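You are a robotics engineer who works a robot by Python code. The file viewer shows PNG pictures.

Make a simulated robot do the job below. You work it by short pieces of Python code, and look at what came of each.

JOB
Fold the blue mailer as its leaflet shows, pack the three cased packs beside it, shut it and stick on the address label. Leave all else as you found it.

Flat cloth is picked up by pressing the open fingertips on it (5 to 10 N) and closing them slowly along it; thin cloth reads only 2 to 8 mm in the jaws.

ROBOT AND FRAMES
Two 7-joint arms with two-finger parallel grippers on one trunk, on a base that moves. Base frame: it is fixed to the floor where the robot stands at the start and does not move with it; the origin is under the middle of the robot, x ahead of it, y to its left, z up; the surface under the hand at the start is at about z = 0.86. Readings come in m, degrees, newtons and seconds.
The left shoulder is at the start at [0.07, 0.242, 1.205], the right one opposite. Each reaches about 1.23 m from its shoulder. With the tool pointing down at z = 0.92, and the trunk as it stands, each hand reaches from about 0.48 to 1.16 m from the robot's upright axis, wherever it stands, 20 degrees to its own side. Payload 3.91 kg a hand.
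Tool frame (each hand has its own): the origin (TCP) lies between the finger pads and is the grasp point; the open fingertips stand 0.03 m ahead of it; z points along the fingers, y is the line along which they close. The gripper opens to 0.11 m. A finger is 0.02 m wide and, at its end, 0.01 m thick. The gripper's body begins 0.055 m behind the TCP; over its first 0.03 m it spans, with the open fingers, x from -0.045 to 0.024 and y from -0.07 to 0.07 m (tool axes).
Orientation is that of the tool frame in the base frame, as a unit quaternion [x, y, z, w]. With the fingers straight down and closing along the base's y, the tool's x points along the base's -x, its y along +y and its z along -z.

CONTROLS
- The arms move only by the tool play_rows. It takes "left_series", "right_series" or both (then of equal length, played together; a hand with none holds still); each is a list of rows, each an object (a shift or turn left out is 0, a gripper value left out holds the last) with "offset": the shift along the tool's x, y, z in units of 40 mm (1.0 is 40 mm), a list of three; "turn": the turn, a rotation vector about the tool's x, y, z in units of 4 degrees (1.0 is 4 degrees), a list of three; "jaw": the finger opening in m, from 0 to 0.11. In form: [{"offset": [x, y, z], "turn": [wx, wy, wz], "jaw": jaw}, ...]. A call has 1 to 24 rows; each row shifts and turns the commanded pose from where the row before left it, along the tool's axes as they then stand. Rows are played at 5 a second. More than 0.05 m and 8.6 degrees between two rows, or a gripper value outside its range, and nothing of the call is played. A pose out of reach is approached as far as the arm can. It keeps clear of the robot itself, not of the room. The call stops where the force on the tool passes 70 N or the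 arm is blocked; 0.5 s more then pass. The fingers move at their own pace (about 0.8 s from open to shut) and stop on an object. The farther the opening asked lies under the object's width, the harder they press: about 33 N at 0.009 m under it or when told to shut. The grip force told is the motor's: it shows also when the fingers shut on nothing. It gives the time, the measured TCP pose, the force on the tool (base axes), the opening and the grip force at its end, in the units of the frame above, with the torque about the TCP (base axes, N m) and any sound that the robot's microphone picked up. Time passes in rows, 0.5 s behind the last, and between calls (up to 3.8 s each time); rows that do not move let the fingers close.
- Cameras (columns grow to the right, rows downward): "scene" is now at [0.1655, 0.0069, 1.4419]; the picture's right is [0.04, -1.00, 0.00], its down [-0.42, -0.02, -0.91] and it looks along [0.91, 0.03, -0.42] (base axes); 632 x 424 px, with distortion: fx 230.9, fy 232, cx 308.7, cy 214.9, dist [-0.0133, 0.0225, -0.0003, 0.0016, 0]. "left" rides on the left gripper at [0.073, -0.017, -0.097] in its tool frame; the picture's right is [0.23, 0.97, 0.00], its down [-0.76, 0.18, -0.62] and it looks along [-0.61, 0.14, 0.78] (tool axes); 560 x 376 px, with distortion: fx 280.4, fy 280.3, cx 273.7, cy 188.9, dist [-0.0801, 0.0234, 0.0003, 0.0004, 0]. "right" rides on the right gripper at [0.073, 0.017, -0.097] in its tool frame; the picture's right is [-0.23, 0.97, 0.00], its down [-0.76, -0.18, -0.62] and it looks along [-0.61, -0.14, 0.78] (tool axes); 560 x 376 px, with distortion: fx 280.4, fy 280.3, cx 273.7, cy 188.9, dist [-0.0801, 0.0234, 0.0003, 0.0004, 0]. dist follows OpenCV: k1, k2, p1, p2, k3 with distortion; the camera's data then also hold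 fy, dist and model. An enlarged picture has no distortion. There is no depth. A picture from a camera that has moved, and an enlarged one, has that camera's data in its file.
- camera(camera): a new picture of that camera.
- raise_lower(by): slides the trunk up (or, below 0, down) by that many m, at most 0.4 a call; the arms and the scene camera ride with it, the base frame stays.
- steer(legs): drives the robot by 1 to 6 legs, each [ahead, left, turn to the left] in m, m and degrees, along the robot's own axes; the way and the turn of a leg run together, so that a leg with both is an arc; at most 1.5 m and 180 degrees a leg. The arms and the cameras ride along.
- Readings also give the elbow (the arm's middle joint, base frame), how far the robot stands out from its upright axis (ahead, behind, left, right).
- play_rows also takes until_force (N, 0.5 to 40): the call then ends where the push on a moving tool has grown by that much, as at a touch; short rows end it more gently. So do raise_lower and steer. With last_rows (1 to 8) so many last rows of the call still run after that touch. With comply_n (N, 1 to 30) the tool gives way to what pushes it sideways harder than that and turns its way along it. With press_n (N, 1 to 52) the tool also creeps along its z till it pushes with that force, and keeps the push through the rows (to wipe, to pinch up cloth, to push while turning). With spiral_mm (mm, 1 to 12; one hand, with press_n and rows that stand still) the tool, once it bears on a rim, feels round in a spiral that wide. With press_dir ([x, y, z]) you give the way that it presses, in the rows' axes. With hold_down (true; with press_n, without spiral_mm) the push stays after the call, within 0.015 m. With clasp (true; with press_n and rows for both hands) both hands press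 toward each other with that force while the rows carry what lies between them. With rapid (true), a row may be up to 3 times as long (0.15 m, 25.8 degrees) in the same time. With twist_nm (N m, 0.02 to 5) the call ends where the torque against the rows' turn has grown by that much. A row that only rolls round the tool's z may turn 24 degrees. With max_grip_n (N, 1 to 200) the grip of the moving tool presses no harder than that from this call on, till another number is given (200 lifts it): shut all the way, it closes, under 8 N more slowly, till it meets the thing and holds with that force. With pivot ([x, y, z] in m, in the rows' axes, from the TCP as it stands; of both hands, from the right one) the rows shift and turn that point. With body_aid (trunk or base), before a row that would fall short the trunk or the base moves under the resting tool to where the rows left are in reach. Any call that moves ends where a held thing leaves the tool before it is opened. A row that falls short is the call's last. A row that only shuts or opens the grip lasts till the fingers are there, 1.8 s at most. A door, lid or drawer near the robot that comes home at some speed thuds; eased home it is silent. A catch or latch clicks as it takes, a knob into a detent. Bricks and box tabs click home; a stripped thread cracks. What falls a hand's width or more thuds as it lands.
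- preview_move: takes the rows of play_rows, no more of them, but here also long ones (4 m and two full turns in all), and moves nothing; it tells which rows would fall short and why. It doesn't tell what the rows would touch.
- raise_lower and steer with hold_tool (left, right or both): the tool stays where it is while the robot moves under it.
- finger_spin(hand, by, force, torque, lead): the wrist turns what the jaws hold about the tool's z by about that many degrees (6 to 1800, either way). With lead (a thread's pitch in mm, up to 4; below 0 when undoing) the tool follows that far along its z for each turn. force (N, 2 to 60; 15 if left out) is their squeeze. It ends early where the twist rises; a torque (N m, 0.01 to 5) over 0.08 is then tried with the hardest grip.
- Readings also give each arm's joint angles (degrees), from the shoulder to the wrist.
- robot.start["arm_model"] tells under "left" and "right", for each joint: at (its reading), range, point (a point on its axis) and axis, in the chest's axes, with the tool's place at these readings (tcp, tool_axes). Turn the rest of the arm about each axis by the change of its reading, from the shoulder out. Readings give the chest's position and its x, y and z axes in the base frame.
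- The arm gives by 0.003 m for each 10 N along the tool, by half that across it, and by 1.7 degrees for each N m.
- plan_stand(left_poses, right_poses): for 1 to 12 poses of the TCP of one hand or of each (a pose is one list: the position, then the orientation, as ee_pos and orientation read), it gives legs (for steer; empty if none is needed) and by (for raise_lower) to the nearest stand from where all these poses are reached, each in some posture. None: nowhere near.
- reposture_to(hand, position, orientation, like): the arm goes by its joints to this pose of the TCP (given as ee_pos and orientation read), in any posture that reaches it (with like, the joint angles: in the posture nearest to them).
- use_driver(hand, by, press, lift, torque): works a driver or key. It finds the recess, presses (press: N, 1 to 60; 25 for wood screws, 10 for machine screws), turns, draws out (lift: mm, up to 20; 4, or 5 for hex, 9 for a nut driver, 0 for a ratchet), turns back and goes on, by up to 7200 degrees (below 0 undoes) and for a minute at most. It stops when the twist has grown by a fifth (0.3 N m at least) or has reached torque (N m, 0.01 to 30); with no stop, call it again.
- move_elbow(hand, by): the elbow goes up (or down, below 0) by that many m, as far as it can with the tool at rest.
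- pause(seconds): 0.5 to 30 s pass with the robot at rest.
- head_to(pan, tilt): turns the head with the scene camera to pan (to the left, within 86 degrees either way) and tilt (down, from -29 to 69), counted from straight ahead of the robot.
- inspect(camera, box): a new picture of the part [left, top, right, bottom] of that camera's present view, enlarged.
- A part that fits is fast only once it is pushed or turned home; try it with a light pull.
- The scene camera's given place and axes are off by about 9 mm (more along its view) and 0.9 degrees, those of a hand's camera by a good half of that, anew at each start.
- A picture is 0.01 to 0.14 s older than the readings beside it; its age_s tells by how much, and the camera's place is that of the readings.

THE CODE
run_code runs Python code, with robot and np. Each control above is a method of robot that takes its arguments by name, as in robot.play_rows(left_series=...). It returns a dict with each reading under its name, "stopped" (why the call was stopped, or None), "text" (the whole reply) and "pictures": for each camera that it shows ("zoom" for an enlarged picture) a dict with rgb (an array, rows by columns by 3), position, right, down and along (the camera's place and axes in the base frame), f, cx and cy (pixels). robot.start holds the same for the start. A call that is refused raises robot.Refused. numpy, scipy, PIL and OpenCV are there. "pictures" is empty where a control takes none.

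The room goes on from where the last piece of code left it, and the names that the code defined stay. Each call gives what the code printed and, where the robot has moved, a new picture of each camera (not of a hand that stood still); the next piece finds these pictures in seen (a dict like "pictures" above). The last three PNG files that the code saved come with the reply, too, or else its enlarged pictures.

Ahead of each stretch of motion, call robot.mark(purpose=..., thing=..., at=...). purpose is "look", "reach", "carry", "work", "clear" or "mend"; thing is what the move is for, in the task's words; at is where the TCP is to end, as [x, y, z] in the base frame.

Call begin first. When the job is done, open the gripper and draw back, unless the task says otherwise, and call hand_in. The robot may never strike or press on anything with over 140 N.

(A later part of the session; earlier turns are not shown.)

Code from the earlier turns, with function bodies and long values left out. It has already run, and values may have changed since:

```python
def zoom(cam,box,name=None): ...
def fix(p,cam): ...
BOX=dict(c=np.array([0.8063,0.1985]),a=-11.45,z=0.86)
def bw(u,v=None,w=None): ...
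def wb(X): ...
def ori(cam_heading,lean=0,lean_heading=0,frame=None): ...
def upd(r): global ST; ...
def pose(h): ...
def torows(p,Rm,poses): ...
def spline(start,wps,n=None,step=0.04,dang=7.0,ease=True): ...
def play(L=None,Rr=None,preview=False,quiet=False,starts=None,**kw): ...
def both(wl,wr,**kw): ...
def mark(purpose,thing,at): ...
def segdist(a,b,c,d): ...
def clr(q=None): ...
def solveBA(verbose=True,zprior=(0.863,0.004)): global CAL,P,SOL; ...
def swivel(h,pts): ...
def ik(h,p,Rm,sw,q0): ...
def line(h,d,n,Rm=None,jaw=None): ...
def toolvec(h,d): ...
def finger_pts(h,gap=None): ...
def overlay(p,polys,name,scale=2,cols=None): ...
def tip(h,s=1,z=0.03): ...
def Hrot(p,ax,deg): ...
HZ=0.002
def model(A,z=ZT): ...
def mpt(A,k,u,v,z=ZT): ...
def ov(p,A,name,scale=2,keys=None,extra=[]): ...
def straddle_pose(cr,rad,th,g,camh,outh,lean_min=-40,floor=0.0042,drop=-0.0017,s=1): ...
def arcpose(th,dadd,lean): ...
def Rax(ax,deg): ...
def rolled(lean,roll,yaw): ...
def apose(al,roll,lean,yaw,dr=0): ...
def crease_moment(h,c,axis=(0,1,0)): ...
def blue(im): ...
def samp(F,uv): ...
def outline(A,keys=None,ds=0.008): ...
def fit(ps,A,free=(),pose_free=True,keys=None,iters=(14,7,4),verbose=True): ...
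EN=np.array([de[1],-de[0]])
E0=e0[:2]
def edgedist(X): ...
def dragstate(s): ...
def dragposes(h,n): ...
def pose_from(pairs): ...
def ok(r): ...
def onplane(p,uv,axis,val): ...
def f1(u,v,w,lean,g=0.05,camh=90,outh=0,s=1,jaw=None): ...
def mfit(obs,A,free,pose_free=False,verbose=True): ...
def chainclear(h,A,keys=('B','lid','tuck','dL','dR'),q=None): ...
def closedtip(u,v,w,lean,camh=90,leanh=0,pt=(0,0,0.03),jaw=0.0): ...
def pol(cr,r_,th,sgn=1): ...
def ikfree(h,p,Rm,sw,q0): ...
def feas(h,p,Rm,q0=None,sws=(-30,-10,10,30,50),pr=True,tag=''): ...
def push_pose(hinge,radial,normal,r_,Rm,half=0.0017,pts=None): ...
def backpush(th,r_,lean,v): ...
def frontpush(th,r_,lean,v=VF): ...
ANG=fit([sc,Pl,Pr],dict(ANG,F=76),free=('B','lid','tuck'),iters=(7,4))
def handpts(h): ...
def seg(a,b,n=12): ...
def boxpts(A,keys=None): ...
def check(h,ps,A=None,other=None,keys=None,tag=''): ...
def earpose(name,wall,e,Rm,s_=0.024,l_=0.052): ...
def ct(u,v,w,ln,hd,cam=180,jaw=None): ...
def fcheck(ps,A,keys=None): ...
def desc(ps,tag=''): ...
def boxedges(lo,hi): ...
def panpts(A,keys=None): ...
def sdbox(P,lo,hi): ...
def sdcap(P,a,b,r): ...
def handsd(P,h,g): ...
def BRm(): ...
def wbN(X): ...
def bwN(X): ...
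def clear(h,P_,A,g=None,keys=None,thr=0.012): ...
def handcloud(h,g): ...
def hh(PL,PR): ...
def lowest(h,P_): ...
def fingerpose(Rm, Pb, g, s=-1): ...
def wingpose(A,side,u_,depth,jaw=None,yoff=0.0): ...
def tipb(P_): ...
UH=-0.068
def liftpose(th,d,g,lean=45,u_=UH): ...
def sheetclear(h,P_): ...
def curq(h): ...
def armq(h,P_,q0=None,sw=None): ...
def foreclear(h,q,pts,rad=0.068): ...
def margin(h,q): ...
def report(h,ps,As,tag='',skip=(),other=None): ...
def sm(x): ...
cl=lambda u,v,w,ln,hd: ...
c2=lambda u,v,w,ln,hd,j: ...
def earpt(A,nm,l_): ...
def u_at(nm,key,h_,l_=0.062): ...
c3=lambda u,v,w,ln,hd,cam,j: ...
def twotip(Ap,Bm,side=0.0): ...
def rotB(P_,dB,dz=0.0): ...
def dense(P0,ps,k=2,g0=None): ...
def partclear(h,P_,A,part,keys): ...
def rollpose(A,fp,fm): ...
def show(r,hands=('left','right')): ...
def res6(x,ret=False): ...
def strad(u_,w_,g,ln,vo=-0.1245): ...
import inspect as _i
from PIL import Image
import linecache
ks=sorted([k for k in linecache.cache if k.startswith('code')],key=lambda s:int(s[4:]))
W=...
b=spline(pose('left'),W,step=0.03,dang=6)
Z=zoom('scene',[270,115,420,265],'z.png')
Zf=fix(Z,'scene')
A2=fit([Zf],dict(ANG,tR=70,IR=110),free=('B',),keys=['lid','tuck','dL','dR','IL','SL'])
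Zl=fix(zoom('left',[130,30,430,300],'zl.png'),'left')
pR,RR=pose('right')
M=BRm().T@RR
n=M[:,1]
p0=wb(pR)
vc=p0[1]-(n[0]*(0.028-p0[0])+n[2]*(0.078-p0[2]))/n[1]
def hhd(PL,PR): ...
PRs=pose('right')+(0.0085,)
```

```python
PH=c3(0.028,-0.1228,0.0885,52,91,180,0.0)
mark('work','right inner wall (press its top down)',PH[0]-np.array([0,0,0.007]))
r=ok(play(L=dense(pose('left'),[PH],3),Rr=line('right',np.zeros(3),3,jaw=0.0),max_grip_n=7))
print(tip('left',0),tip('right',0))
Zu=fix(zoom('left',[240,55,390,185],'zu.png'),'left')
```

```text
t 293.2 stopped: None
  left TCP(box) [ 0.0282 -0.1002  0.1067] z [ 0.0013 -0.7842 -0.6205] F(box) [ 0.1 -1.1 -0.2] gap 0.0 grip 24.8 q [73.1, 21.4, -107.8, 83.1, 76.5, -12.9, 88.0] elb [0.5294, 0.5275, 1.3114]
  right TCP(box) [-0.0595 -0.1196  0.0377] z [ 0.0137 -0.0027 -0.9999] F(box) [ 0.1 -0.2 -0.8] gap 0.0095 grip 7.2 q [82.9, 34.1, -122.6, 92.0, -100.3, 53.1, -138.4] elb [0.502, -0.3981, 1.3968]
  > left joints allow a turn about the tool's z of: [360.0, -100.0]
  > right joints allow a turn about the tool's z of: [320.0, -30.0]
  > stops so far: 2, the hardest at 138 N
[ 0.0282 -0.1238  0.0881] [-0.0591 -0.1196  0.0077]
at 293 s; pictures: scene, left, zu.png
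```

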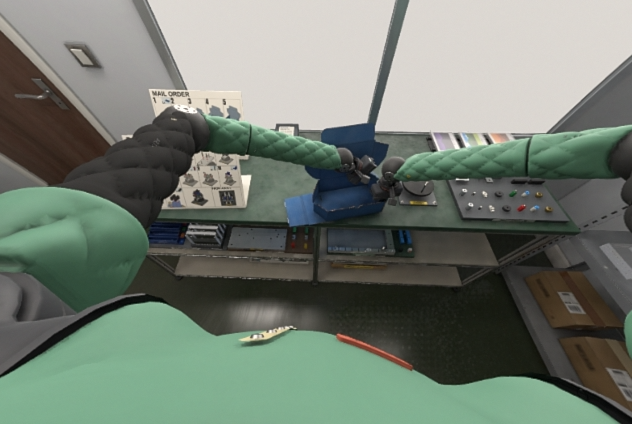

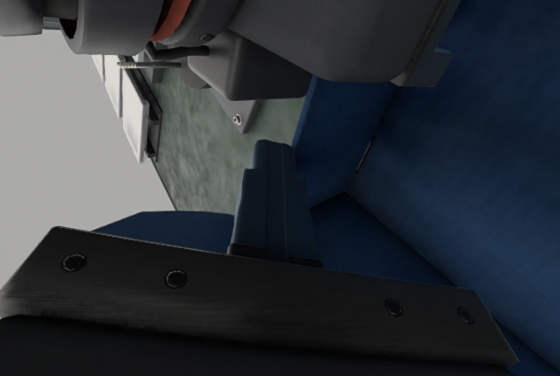

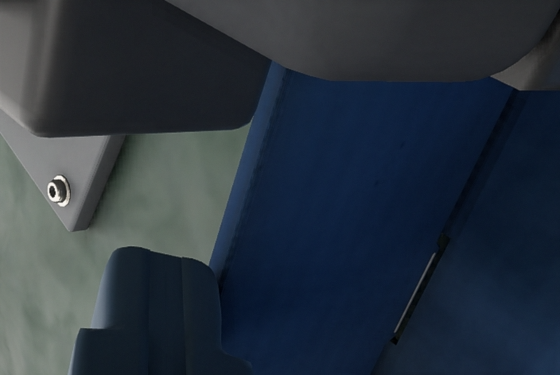

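```python
r=play(L=line('left',BRm()@np.array([0,-0.0003,-0.014]),7),until_force=28)
print(tip('left',0),tip('right',0),r['left_moment'],r['right_moment'])
Zu=fix(zoom('left',[240,55,390,185],'zu.png'),'left')
```

```text
t 294.8 stopped: None
  left TCP(box) [ 0.0272 -0.1004  0.1021] z [ 0.0002 -0.7937 -0.6083] F(box) [-3.1  6.2 21.3] gap 0.0 grip 24.3 q [72.6, 21.2, -107.8, 82.3, 79.0, -11.8, 85.1] elb [0.529, 0.5271, 1.3073]
  right TCP(box) [-0.0581 -0.118   0.0367] z [ 0.0259 -0.0031 -0.9997] F(box) [ 2.  -3.1 -5.7] gap 0.0096 grip 8.2 q [82.6, 34.1, -122.5, 91.7, -100.7, 52.6, -138.3] elb [0.4992, -0.397, 1.3956]
  > left joints allow a turn about the tool's z of: [360.0, -100.0]
  > stops so far: 2, the hardest at 138 N
[ 0.0272 -0.1242  0.0839] [-0.0573 -0.1181  0.0067] [-0.31, -0.01, -0.03] [0.26, -0.1, -0.05]
at 295 s; pictures: scene, left, zu.png
```

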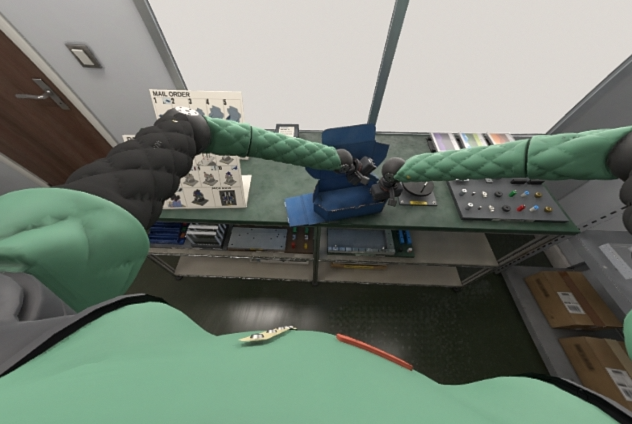

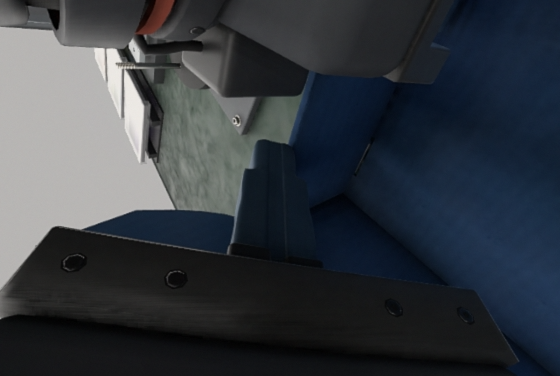

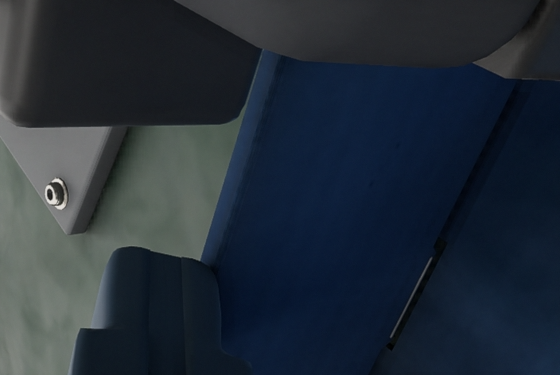

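```python
Zt2=fix(zoom('left',[330,120,390,190],'zt.png'),'left')
Zs=zoom('scene',[362,172,386,196],'zs.png')
Zr=fix(zoom('right',[200,60,360,260],'zr.png'),'right')
```

```text
at 295 s; pictures: zt.png, zs.png, zr.png
```

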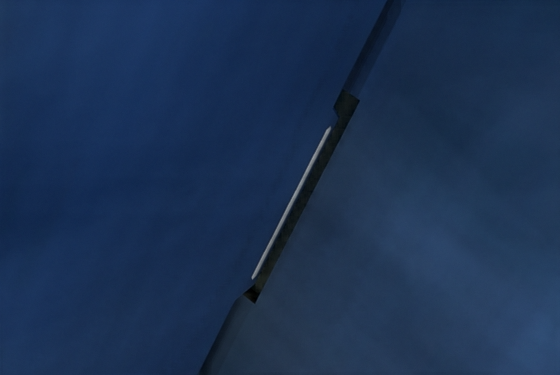

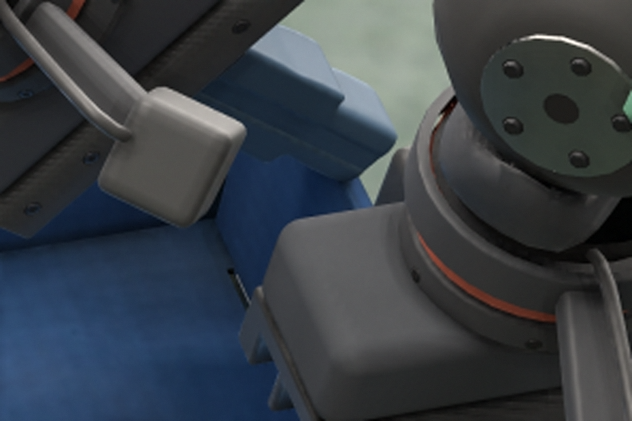

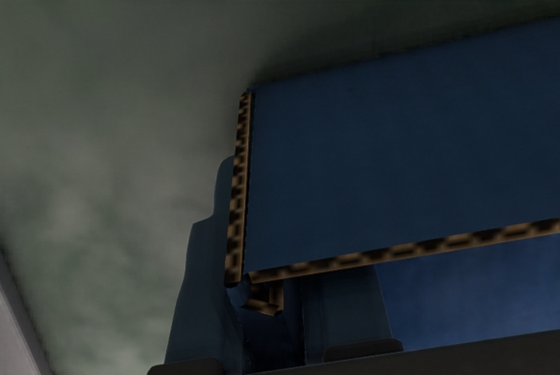

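```python
def bright(p,name,g=2.2,s=1):
    im=np.clip((p['rgb']/255.)**0.7*g*255/1.5,0,255).astype(np.uint8); I=Image.fromarray(im); I.resize((I.width*s,I.height*s),Image.LANCZOS).save(name)
Zr2=fix(zoom('right',[235,195,310,245]),'right'); bright(Zr2,'zr.png',3.0)
q=dict(Zr2); q['rgb']=np.array(Image.open('zr.png')); ov(q,dict(ANG,tR=65,IR=115),'o1.png')
bright(Zt2,'zt.png',3.0)
```

```text
at 295 s; pictures: zr.png, o1.png, zt.png
```

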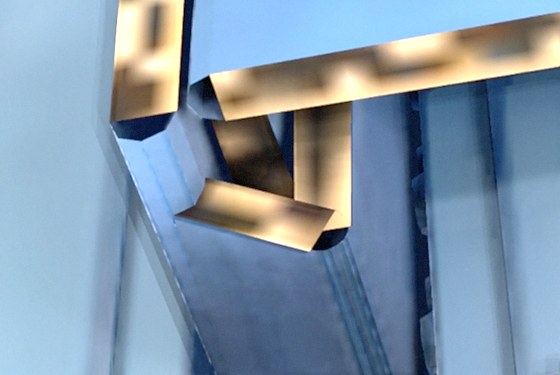

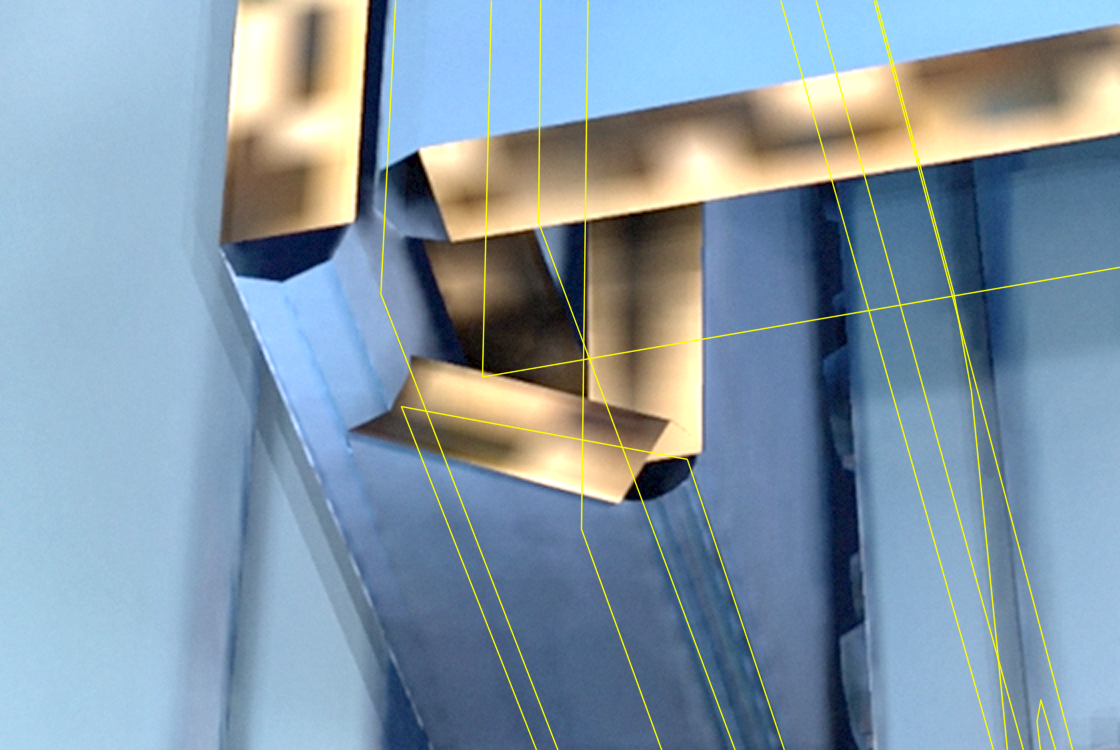

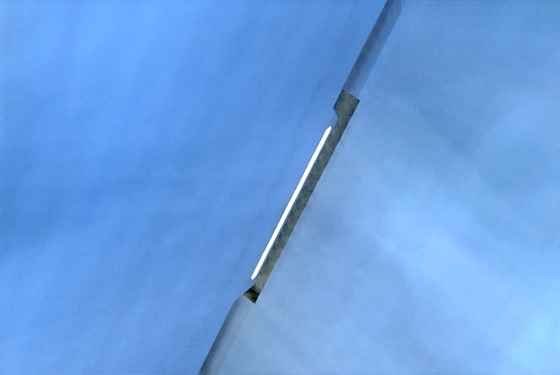

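```python
r=play(L=line('left',BRm()@np.array([0,-0.0005,-0.014]),7),Rr=line('right',BRm()@np.array([0,0,-0.009]),7),until_force=27)
print(tip('left',0),tip('right',0),r['left_moment'],r['right_moment'])
Zr2=fix(zoom('right',[225,185,320,250]),'right'); bright(Zr2,'zr.png',3.0)
Zu=fix(zoom('left',[240,55,390,185]),'left'); bright(Zu,'zu.png',2.0)
```

```text
t 296.8 stopped: None
  left TCP(box) [ 0.0272 -0.0991  0.097 ] z [-0.0024 -0.8029 -0.5961] F(box) [-0.3  7.9 41.2] gap 0.0 grip 24.5 q [71.8, 20.9, -107.8, 81.0, 83.7, -10.6, 80.3] elb [0.5264, 0.524, 1.3025]
  right TCP(box) [-0.0594 -0.1195  0.0332] z [ 0.0247  0.0012 -0.9997] F(box) [-2.1 -4.6  9.5] gap 0.0097 grip 6.1 q [82.0, 33.8, -122.3, 90.5, -100.0, 52.3, -139.2] elb [0.5022, -0.3971, 1.3882]
  > left joints allow a turn about the tool's z of: [360.0, -100.0]
  > right joints allow a turn about the tool's z of: [320.0, -30.0]
  > heard: click, click
  > stops so far: 2, the hardest at 138 N
  EXTRA {'heard': 'click, click'}
[ 0.0271 -0.1232  0.0791] [-0.0587 -0.1194  0.0032] [-0.7, 0.07, -0.04] [0.2, 0.06, -0.02]
at 297 s; pictures: scene, right, left, zr.png, zu.png
```

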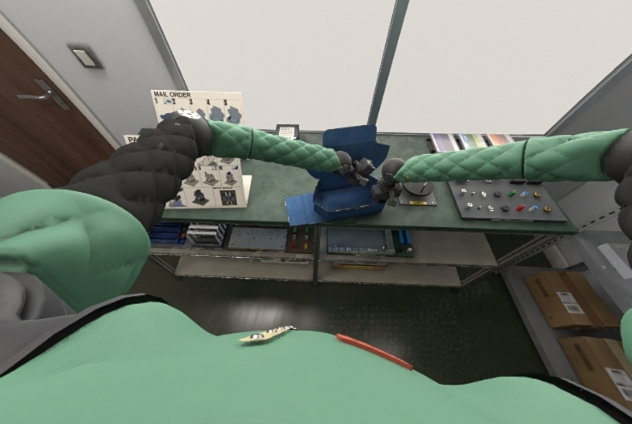

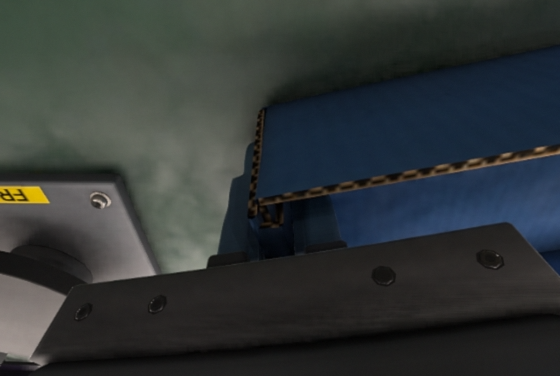

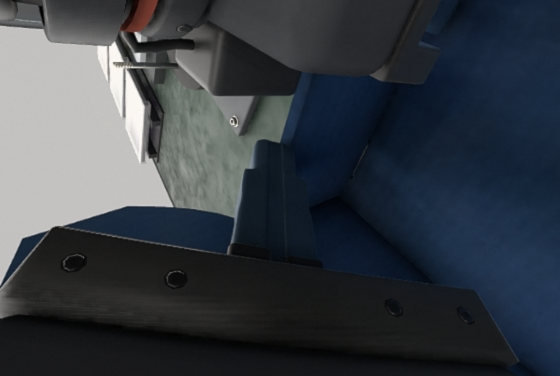

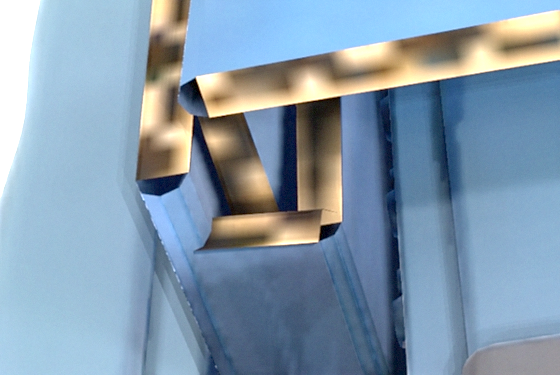

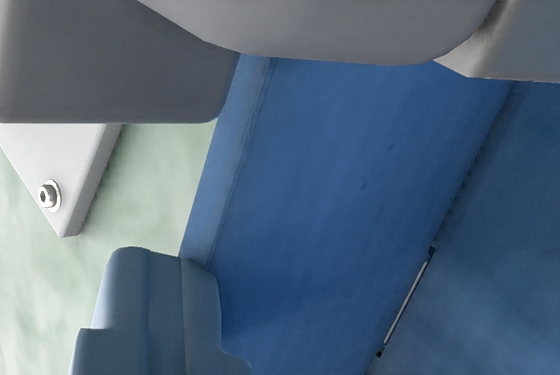

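```python
ANG.update(tR=90,IR=90)
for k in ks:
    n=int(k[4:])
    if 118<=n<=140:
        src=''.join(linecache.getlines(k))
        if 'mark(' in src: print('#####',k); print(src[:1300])
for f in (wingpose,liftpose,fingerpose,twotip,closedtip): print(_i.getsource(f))
```

```text
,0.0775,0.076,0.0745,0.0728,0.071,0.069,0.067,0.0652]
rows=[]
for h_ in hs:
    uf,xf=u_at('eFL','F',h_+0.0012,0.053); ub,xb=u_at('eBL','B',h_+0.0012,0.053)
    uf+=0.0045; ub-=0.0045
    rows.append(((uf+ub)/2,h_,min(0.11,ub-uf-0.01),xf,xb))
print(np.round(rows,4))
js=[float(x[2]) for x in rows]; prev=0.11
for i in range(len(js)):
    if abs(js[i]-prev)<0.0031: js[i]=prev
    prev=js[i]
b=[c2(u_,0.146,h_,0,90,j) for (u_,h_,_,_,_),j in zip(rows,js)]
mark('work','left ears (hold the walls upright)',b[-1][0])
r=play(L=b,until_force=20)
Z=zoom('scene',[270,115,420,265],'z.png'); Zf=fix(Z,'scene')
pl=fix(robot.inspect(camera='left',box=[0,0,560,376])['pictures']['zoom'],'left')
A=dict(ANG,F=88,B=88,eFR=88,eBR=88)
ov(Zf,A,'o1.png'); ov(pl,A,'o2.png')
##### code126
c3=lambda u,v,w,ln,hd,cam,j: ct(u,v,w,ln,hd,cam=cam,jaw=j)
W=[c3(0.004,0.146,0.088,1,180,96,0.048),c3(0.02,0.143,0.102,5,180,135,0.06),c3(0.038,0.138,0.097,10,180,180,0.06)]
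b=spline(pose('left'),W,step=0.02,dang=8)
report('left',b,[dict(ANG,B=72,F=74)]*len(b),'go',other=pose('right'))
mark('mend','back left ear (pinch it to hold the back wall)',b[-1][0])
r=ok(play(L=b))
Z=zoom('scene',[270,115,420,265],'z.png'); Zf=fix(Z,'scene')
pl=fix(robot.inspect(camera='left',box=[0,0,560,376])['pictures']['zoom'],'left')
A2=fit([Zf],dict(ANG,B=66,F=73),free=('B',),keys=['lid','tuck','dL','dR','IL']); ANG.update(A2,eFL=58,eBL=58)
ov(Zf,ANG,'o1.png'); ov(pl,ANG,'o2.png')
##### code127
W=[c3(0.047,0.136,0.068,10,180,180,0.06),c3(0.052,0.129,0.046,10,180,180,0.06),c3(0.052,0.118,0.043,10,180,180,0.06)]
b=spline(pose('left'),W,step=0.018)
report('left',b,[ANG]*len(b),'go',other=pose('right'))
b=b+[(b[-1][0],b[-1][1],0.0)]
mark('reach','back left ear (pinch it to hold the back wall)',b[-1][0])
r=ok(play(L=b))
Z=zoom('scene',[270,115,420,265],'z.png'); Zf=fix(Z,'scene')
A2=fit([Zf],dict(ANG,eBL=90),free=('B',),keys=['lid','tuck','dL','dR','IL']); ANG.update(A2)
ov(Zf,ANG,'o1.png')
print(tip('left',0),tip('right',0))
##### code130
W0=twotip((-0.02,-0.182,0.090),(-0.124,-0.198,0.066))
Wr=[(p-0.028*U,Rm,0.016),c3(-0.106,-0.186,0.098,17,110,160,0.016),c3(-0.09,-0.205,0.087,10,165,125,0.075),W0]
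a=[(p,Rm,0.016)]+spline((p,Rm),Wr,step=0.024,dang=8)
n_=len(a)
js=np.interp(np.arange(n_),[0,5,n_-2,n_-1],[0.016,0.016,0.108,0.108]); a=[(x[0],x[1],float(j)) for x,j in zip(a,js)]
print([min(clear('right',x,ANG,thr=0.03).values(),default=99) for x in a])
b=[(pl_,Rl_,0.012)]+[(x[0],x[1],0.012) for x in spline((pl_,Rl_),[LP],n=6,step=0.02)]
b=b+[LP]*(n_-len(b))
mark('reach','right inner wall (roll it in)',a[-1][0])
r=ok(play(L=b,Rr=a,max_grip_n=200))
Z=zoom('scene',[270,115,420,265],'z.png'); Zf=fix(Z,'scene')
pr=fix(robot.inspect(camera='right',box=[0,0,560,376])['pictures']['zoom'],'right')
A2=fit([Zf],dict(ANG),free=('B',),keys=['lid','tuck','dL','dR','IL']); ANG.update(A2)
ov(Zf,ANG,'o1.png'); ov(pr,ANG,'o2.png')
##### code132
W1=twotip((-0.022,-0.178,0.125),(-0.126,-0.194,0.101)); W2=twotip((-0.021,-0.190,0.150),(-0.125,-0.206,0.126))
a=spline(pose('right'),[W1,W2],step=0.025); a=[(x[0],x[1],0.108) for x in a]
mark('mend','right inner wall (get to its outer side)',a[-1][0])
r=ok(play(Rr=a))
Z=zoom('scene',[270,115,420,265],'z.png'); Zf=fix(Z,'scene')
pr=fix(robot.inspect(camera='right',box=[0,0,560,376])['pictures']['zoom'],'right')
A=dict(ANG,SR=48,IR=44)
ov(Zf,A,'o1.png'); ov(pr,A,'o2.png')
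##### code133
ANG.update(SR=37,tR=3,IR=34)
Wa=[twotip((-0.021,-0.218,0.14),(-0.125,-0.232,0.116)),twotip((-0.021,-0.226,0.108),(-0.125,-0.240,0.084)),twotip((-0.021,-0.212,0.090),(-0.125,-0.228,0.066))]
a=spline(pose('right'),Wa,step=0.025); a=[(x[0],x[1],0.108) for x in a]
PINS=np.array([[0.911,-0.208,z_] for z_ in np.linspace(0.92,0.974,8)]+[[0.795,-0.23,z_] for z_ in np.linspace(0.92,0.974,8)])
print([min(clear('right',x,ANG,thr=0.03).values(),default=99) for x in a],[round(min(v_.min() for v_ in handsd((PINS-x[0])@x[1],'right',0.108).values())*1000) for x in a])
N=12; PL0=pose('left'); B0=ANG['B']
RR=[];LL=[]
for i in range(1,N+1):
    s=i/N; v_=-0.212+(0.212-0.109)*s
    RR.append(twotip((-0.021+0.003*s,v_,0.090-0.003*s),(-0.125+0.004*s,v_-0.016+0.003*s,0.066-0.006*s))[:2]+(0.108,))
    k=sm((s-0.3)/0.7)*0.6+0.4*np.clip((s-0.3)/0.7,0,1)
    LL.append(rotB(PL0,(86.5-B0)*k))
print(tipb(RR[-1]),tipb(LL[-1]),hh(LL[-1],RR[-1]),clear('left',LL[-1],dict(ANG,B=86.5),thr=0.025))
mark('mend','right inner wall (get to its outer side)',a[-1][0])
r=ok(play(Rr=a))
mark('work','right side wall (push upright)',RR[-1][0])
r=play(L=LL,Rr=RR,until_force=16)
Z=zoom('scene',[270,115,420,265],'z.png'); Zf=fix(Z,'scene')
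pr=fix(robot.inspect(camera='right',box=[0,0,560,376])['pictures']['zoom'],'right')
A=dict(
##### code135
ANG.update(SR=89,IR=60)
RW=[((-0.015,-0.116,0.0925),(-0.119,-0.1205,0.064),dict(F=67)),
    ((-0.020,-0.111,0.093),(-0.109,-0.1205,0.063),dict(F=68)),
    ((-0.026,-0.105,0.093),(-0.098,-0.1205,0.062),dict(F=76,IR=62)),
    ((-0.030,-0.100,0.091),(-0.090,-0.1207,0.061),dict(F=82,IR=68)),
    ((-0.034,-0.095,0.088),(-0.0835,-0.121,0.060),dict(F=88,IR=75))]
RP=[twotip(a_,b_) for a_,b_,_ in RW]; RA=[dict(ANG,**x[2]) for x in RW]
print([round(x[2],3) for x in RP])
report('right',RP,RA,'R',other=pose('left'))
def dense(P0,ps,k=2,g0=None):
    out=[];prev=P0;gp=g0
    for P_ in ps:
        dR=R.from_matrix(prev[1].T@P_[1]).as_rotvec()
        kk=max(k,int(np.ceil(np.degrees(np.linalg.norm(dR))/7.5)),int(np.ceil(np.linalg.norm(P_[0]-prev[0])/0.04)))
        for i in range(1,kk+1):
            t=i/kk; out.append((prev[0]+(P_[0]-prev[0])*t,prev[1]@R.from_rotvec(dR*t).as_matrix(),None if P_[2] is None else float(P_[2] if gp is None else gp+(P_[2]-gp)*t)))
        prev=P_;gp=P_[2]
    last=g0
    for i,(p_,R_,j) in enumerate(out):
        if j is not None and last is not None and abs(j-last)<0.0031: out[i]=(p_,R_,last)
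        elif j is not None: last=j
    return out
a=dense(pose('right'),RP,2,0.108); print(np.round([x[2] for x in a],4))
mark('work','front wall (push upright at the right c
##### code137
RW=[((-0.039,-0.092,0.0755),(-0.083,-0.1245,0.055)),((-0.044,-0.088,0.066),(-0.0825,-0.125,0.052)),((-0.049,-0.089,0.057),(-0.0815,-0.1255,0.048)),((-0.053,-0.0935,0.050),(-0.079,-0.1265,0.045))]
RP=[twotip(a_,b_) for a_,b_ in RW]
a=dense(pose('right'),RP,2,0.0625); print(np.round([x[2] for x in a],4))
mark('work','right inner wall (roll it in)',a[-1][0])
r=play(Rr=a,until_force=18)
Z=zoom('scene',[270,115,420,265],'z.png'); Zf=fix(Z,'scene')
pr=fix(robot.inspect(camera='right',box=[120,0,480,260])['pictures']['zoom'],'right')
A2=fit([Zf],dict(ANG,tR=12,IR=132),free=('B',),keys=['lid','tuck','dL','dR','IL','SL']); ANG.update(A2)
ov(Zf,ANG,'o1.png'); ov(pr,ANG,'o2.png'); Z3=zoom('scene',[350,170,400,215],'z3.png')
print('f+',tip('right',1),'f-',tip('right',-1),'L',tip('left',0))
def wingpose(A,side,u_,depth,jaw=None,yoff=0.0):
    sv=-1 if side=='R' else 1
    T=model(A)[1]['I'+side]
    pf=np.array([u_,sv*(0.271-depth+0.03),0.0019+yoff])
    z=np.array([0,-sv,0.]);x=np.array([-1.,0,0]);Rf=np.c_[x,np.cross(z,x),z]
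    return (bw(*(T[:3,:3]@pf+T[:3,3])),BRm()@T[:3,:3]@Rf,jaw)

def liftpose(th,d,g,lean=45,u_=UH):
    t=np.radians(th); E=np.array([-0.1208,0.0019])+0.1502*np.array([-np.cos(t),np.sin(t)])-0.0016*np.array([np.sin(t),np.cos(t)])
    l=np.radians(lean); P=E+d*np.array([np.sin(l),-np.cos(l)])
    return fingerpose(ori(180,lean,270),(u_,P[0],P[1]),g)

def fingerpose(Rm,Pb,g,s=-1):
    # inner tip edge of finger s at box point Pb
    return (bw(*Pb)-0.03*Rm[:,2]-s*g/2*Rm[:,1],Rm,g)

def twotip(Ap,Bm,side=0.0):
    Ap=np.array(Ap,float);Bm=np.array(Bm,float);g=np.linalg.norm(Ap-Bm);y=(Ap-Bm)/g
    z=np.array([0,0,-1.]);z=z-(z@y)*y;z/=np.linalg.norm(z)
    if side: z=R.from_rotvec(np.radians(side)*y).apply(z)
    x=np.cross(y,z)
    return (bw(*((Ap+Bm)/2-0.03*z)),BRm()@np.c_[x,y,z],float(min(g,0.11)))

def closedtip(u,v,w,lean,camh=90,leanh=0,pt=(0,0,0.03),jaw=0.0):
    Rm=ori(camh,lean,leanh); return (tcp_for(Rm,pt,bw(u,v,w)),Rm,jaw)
at 297 s; pictures: none, as the robot has not moved
```

```python
Z=zoom('scene',[270,115,420,265]); Zf=fix(Z,'scene')
A2=fit([Zf],dict(ANG,F=86),free=('B','F'),keys=['lid','tuck','dL','dR','IL','SL','F']); ANG.update(A2)
Zw=fix(zoom('scene',[280,180,345,235]),'scene')
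ed_=np.array([np.array([*(E0[:2]+t_*np.array([-EN[1],EN[0]])),0.8603]) for t_ in np.linspace(-0.6,-0.1,11)])
ov(Zw,ANG,'o1.png',extra=[ed_])
print(np.round(wbN(ed_),4))
print([round(float(edgedist(bw(-0.0735,v_,0))),4) for v_ in (0.2,0.235,0.271)])
print(tip('left',0),tip('right',0))
```

```text
fit n [155] med mm 0.38 {'c': array([0.7394, 0.071 ]), 'a': np.float64(20.97783935122234), 'z': 0.86} {'B': 84.5, 'F': 86.5}
[[-0.1388 -0.1049  0.0003]
 [-0.1273 -0.0562  0.0003]
 [-0.1159 -0.0075  0.0003]
 [-0.1045  0.0412  0.0003]
 [-0.0931  0.0898  0.0003]
 [-0.0816  0.1385  0.0003]
 [-0.0702  0.1872  0.0003]
 [-0.0588  0.2359  0.0003]
 [-0.0473  0.2845  0.0003]
 [-0.0359  0.3332  0.0003]
 [-0.0245  0.3819  0.0003]]
[-0.0061, -0.0141, -0.0224]
[ 0.0324 -0.1228  0.0791] [-0.0535 -0.1207  0.0032]
at 297 s; pictures: o1.png
```

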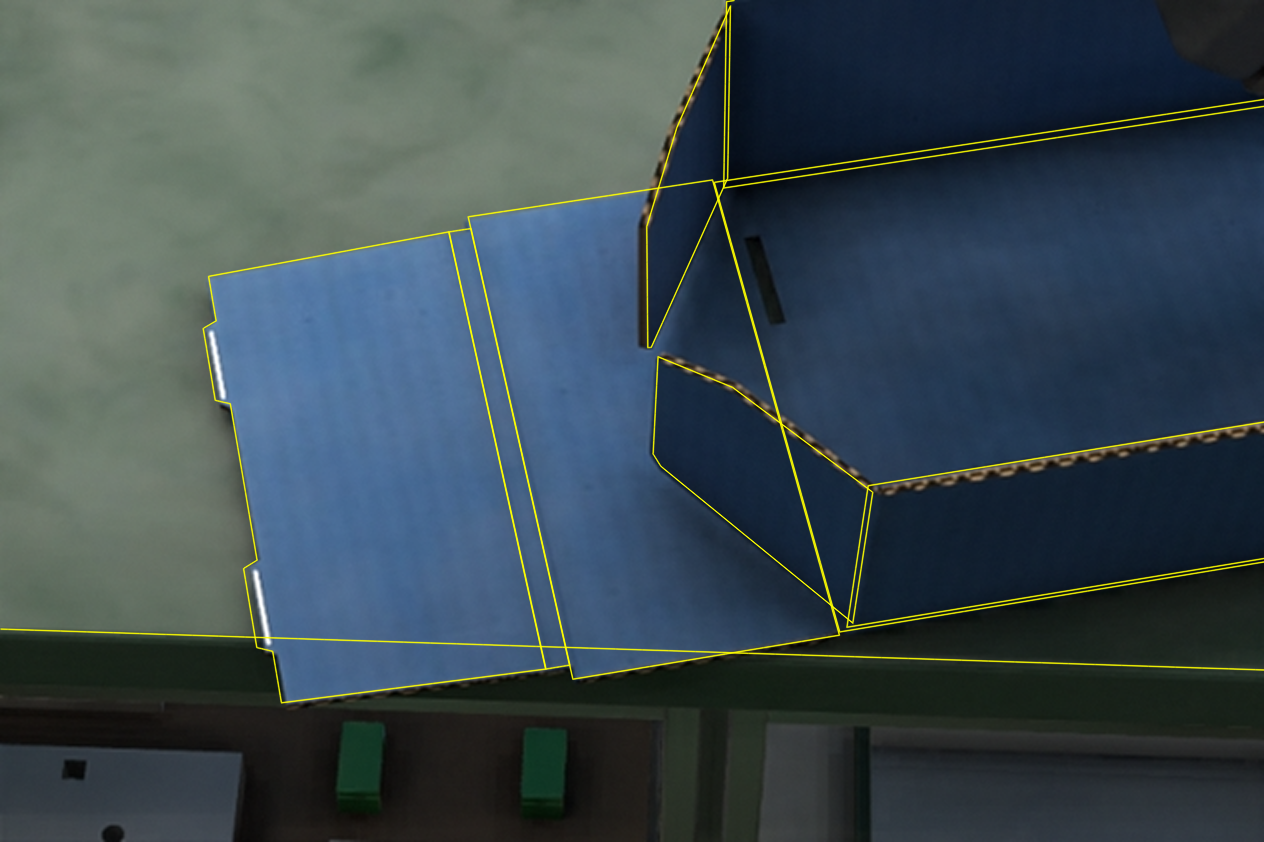

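```python
ANG.update(eBL=57)
NOW=dict(BOX)
BOX.update(c=np.array([0.7421,0.0719]),a=22.114)
cmdL=(bw(0.0282,-0.1010,0.1067-0.028),PH[1]); cmdR=(bw(-0.0595,-0.1196,0.0377-0.009),pose('right')[1])
BOX.update(NOW)
print(pose('left')[0]-cmdL[0],pose('right')[0]-cmdR[0])
pl_,Rl_=pose('left'); pr_,Rr_=pose('right')
WL=[c3(0.028,-0.112,0.100,51,92,180,0.0),c3(0.005,0.0,0.112,48,95,180,0.0),c3(-0.012,0.17,0.105,47,93,180,0.0),c3(-0.010,0.25,0.06,47,90,180,0.0),c3(-0.008,0.259,0.016,47,90,180,0.0)]
b=[(pl_+np.array([0,0,-0.008]),PH[1],0.0),(pl_+np.array([0,0,0.003]),PH[1],0.0)]
b=b+spline(b[-1][:2],WL,step=0.04)
a=[(pr_,Rr_,0.03)]*2+[(pr_+np.array([0,0,0.003]),Rr_,0.03),(pr_+np.array([0,0,0.008]),Rr_,0.03)]
tb=tip('right',0)
WR=[c3(tb[0]+0.004,tb[1],0.06,1,180,180,0.03),c3(-0.045,-0.112,0.098,2,200,174,0.03),c3(-0.025,0.0,0.108,6,250,135,0.05),c3(-0.003,0.135,0.10,10,270,96,0.05),c3(0.0,0.176,0.078,10,270,90,0.05)]
a=a+spline(a[-1][:2],WR,step=0.04,dang=8)
print(len(a),len(b))
n=max(len(a),len(b)); bb=b+[b[-1]]*(n-len(b)); aa=a+[a[-1]]*(n-len(a))
print([hh(x,y) for x,y in zip(bb,aa)])
report('left',b,[ANG]*len(b),'L'); report('right',a,[ANG]*len(a),'R')
```

```text
[-0.0016  0.0014  0.0183] [-0.      0.0001  0.0045]
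19 15
[7, 10, 11, 15, 18, 68, 107, 127, 142, 155, 160, 172, 179, 176, 167, 147, 128, 101, 85]
L 0 [ 0.033 -0.122  0.071] {'body/B': 10.9, 'body/lid': 7.0, 'f+/eBR': -4.5, 'f-/eBR': -1.5, 'f+/SR': -1.9, 'f-/SR': -4.2, 'f+/tR': -3.0, 'f-/tR': -4.2, 'f+/IR': -5.8, 'f-/IR': -0.1} sheet 307 188 lid-fore 5 marg 39 [71, 20, -108, 79, 83, -12, 81] 
L 1 [ 0.033 -0.122  0.082] {'body/lid': 8.0, 'f+/eBR': 0.1, 'f-/eBR': 7.4, 'f+/SR': 1.1, 'f-/SR': 5.1, 'f+/tR': -2.3, 'f-/tR': 5.0, 'f+/IR': -0.9, 'f-/IR': 8.6} sheet 309 190 lid-fore 6 marg 39 [72, 21, -108, 80, 81, -12, 83] 
L 2 [ 0.028 -0.113  0.1  ] {} sheet 308 192 lid-fore 13 marg 40 [73, 22, -107, 83, 77, -14, 87] 
L 3 [ 0.02  -0.083  0.107] {} sheet 292 190 lid-fore 25 marg 40 [74, 25, -107, 88, 69, -16, 94] 
L 4 [ 0.012 -0.043  0.111] {} sheet 270 186 lid-fore 38 marg 40 [74, 30, -107, 93, 62, -17, 99] 
L 5 [ 0.005 -0.002  0.112] {} sheet 249 184 lid-fore 54 marg 40 [73, 34, -107, 98, 58, -19, 102] 
L 6 [-0.     0.036  0.112] {} sheet 226 179 lid-fore 63 marg 40 [73, 38, -107, 101, 58, -19, 100] 
L 7 [-0.005  0.074  0.111] {} sheet 206 173 lid-fore 78 marg 40 [71, 42, -106, 104, 60, -19, 96] 
L 8 [-0.009  0.112  0.109] {} sheet 188 165 lid-fore 99 marg 38 [70, 46, -105, 106, 63, -19, 91] 
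L 9 [-0.011  0.15   0.107] {} sheet 164 155 lid-fore 123 marg 36 [68, 50, -104, 108, 68, -20, 84] 
L 10 [-0.012  0.186  0.102] {} sheet 137 141 lid-fore 149 marg 35 [66, 53, -102, 109, 74, -20, 76] 
L 11 [-0.012  0.225  0.085] {} sheet 107 117 lid-fore 176 marg 36 [62, 56, -98, 108, 83, -20, 64] 
L 12 [-0.01  0.25  0.06] {} sheet 83 97 lid-fore 194 marg 38 [57, 58, -95, 106, 91, -21, 54] 
L 13 [-0.008  0.258  0.033] {} sheet 66 81 lid-fore 199 marg 40 [54, 57, -94, 104, 94, -20, 49] 
L 14 [-0.008  0.259  0.016] {'f+/IL': 5.6} sheet 58 73 lid-fore 199 marg 42 [53, 56, -93, 102, 95, -20, 46] 
R 0 [-0.054 -0.121  0.003] {'f+/base': -0.5, 'body/F': 12.0, 'f+/eFR': 10.5, 'body/SR': 11.1, 'f+/tR': 6.7, 'body/tR': 11.1, 'f+/IR': 6.6, 'body/IR': 11.2} sheet 508 521 lid-fore 92 marg 25 [81, 33, -122, 89, -99, 52, -140] 
R 1 [-0.054 -0.121  0.003] {'f+/base': -0.5, 'body/F': 12.0, 'f+/eFR': 10.5, 'body/SR': 11.1, 'f+/tR': 6.7, 'body/tR': 11.1, 'f+/IR': 6.6, 'body/IR': 11.2} sheet 508 521 lid-fore 92 marg 25 [81, 33, -122, 89, -99, 52, -140] 
R 2 [-0.054 -0.121  0.006] {'f+/base': 2.5, 'f+/eFR': 10.5, 'f+/tR': 6.7, 'f+/IR': 6.6} sheet 508 521 lid-fore 92 marg 25 [82, 33, -122, 90, -99, 53, -140] 
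R 3 [-0.054 -0.121  0.011] {'f+/base': 7.5, 'f+/eFR': 10.5, 'f+/tR': 6.7, 'f+/IR': 6.6} sheet 508 522 lid-fore 93 marg 25 [82, 33, -122, 90, -99, 53, -140] 
R 4 [-0.051 -0.121  0.032] {'f+/eFR': 10.2, 'f+/tR': 6.4, 'f+/IR': 6.3} sheet 509 524 lid-fore 93 marg 25 [84, 34, -122, 91, -98, 54, -140] 
R 5 [-0.049 -0.119  0.072] {'f+/eFR': 11.8, 'f-/SR': 11.7, 'f+/tR': 8.0, 'f-/tR': 11.8, 'f+/IR': 7.8} sheet 511 527 lid-fore 101 marg 25 [87, 35, -122, 94, -96, 55, -137] 
R 6 [-0.044 -0.109  0.099] {} sheet 507 523 lid-fore 108 marg 25 [89, 35, -122, 95, -95, 56, -130] 
R 7 [-0.04  -0.092  0.103] {} sheet 497 510 lid-fore 105 marg 25 [90, 34, -122, 95, -93, 55, -122] 
R 8 [-0.036 -0.071  0.105] {} sheet 478 493 lid-fore 102 marg 25 [90, 32, -122, 96, -92, 55, -114] 
R 9 [-0.033 -0.047  0.107] {} sheet 453 474 lid-fore 100 marg 25 [90, 31, -122, 96, -92, 54, -105] 
R 10 [-0.029 -0.021  0.108] {} sheet 429 453 lid-fore 97 marg 25 [90, 29, -122, 96, -91, 53, -96] 
R 11 [-0.024  0.003  0.108] {} sheet 406 433 lid-fore 93 marg 25 [90, 27, -122, 96, -91, 52, -87] 
R 12 [-0.02   0.027  0.108] {} sheet 380 411 lid-fore 87 marg 25 [90, 25, -122, 95, -89, 52, -78] 
R 13 [-0.016  0.052  0.107] {} sheet 350 389 lid-fore 81 marg 25 [90, 23, -122, 94, -88, 52, -70] 
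R 14 [-0.011  0.078  0.105] {} sheet 320 367 lid-fore 75 marg 25 [90, 21, -122, 93, -87, 51, -62] 
R 15 [-0.007  0.106  0.103] {} sheet 289 343 lid-fore 68 marg 25 [89, 18, -122, 93, -86, 51, -53] 
R 16 [-0.003  0.135  0.1  ] {} sheet 259 318 lid-fore 63 marg 25 [89, 16, -122, 91, -85, 50, -45] 
R 17 [-0.001  0.162  0.087] {} sheet 231 292 lid-fore 57 marg 25 [88, 13, -122, 90, -85, 49, -39] 
R 18 [0.    0.176 0.078] {} sheet 215 278 lid-fore 56 marg 24 [87, 12, -123, 89, -86, 49, -36]
at 297 s; pictures: none, as the robot has not moved
```

```python
def liftL(th,d,g,lean=45,u_=UH):
    t=np.radians(th); E=np.array([0.1208,0.0019])+0.1502*np.array([np.cos(t),np.sin(t)])+0.0016*np.array([np.sin(t),-np.cos(t)])
    l=np.radians(lean); P=E+d*np.array([-np.sin(l),-np.cos(l)])
    return fingerpose(ori(180,lean,90),(u_,P[0],P[1]),g,s=1)
def Ipt(S,t,I,l,u_,off=0.0016):
    # point on the outer face of the left inner wall, l from its hinge
    T=model(dict(ANG,SL=S,tL=t,IL=I))[1]['IL']; return T[:3,:3]@np.array([u_,0.2002+l,HZ-off])+T[:3,3]
print(HZ)
R45L=ori(180,45,90)
PRh=c3(0.0,0.108,0.0035,0,270,90,0.05); PRb=c3(0.0,-0.05,0.0035,17,270,90,0.0)
AE=dict(ANG,eFL=121,eBL=121)
report('right',[PRh,PRb],[dict(AE,SL=47),dict(ANG,SL=90,tL=10,IL=80,eFL=90,eBL=90)],'R')
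ps=[fingerpose(R45L,(UH,0.283,0.008),0.04,1),fingerpose(R45L,(UH,0.262,-0.013),0.04,1),liftL(20,0.022,0.03),liftL(45,0.03,0.012)]
report('left',ps,[AE,AE,dict(AE,SL=20),dict(AE,SL=45)],'hook',other=PRh); print([lowest('left',P_) for P_ in ps])
As=[dict(ANG,SL=s_,tL=t_,IL=i_,eFL=90,eBL=90) for s_,t_,i_ in ((65,3,3),(90,4,4),(90,10,30),(90,10,60))]
ps=[fingerpose(R45L,Ipt(A['SL'],A['tL'],A['IL'],0.041,-0.064),0.045,1) for A in As]
report('left',ps,As,'push',other=PRb)
ps=[c3(0.0,0.095,0.075,12,90,180,0.06),c3(0.0,0.105,0.04,20,170,180,0.04),c3(0.005,0.1176,0.010,30,180,180,0.0097)]
report('left',ps,[dict(ANG,SL=90,tL=10,IL=80,eFL=90,eBL=90),dict(ANG,SL=90,tL=12,IL=130,eFL=90,eBL=90),dict(ANG,SL=90,tL=90,IL=90,eFL=90,eBL=90)],'roll',other=PRb)
```

```text
0.002
R 0 [-0.     0.108  0.003] {'f+/base': -0.0, 'f-/base': -0.0, 'f-/eFL': 2.6, 'f+/eBL': 3.1, 'f+/SL': 1.7, 'f-/SL': 1.7} sheet 233 289 lid-fore 33 marg 23 [82, 12, -124, 84, -95, 54, -35] 
R 1 [ 0.    -0.05   0.003] {'f+/base': -2.6, 'f-/base': -2.6, 'body/eFR': -1.5, 'body/eBR': -2.0, 'body/SR': 0.3, 'body/tR': -4.1, 'body/IR': -3.7} sheet 427 495 lid-fore 32 marg 26 [80, 28, -121, 80, -74, 46, -68] 
hook 0 [-0.068  0.269  0.022] {'f+/IL': 8.9} sheet 108 130 lid-fore 232 marg 34 [51, 59, -94, 110, 75, -20, 65] 78
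hook 1 [-0.068  0.248  0.001] {'f+/IL': 1.7, 'f-/IL': 11.8} sheet 108 122 lid-fore 214 marg 36 [52, 56, -96, 108, 73, -18, 68] 66
hook 2 [-0.068  0.236  0.047] {'f+/IL': -0.2} sheet 132 146 lid-fore 207 marg 32 [57, 57, -98, 112, 70, -20, 75] 47
hook 3 [-0.068  0.203  0.09 ] {'f+/IL': -0.0, 'f-/IL': 8.8} sheet 165 174 lid-fore 186 marg 30 [64, 55, -102, 114, 65, -22, 84] 40
[(np.float64(1.3), np.float64(41.9)), (np.float64(-19.7), np.float64(20.9)), (np.float64(29.5), np.float64(66.6)), (np.float64(79.0), np.float64(109.8))]
push 0 [-0.064  0.153  0.128] {'f+/IL': 0.2} sheet 203 201 lid-fore 161 marg 29 [71, 51, -106, 115, 62, -23, 93] 129
push 1 [-0.064  0.1    0.138] {'f+/IL': 0.2} sheet 242 213 lid-fore 139 marg 31 [74, 45, -107, 113, 59, -24, 101] 84
push 2 [-0.064  0.079  0.13 ] {'f+/IL': 0.2, 'f-/IL': 9.6} sheet 252 212 lid-fore 127 marg 33 [74, 42, -108, 111, 57, -24, 103] 68
push 3 [-0.064  0.066  0.113] {'f+/IL': -3.2} sheet 251 207 lid-fore 116 marg 35 [73, 40, -108, 109, 56, -23, 104] 63
roll 0 [-0.     0.095  0.075] {'f+/eFL': 7.8, 'f+/eBL': 6.9, 'f+/SL': 1.9, 'f+/tL': 3.1, 'f+/IL': 5.6, 'f-/IL': -1.6} sheet 267 193 lid-fore 55 marg 40 [76, 32, -107, 97, 74, -56, 91] 40
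roll 1 [0.    0.105 0.04 ] {'f+/eFL': 5.2, 'f+/eBL': 5.4, 'f+/SL': 2.4, 'f+/tL': 4.6, 'f+/IL': 6.5, 'f-/IL': -0.4} sheet 284 215 lid-fore 110 marg 37 [73, 29, -110, 100, 47, -67, 108] 35
roll 2 [0.005 0.118 0.01 ] {'f+/base': 2.1, 'f-/base': 1.9, 'f+/eFL': 2.8, 'f-/eFL': 3.7, 'body/eFL': -1.5, 'f+/eBL': 2.7, 'f-/eBL': 3.7, 'f+/SL': -0.1, 'f-/SL': 6.5, 'body/SL': -3.7, 'f+/tL': 0.0, 'f-/tL': -0.0, 'body/tL': -3.4, 'f+/IL': 6.6, 'f-/IL': -0.2, 'body/IL': -3.4} sheet 279 214 lid-fore 130 marg 35 [70, 27, -112, 100, 35, -73, 114] 49
at 297 s; pictures: none, as the robot has not moved
```

```python
mark('reach','left side wall and left ears',WR[-1][0])
r=ok(play(L=b,Rr=a,starts={'left':cmdL,'right':cmdR},max_grip_n=200))
Z=zoom('scene',[270,115,420,265],'z.png'); Zf=fix(Z,'scene')
A2=fit([Zf],dict(ANG),free=('B','F'),keys=['lid','tuck','dL','dR','IL','SL','F','SR']); ANG.update(A2)
print(tip('left',0),tip('right',0))
pr=fix(robot.inspect(camera='right',box=[0,0,560,376])['pictures']['zoom'],'right')
ov(Zf,ANG,'o1.png'); ov(pr,ANG,'o2.png'); Z3=zoom('scene',[355,165,395,215],'z3.png')
```

```text
t 302.2 stopped: None
  left TCP(box) [-0.0062  0.2833  0.0366] z [-0.0073 -0.7345 -0.6786] F(box) [ 0.2 -0.1 -0.6] gap 0.0 grip 25.3 q [68.8, 54.9, -114.6, 103.6, 107.0, -9.5, 40.8] elb [0.3453, 0.7842, 1.3412]
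  right TCP(box) [0.0002 0.1725 0.1042] z [-0.0044  0.1713 -0.9852] F(box) [ 0.6  0.3 -0.2] gap 0.0506 grip 0.0 q [79.7, 16.2, -111.6, 90.9, -95.5, 57.8, -34.7] elb [0.5608, -0.2366, 1.3691]
  > left joints allow a turn about the tool's z of: [220.0, -180.0]
  > right joints allow a turn about the tool's z of: [210.0, -130.0]
  > stops so far: 2, the hardest at 138 N
fit n [140] med mm 0.3 {'c': array([0.7407, 0.0682]), 'a': np.float64(21.065997122823074), 'z': 0.86} {'B': 84.8, 'F': 91.4}
[-0.0062  0.2644  0.0162] [0.0002 0.1807 0.0746]
at 302 s; pictures: scene, right, left, o1.png, o2.png, z3.png
```

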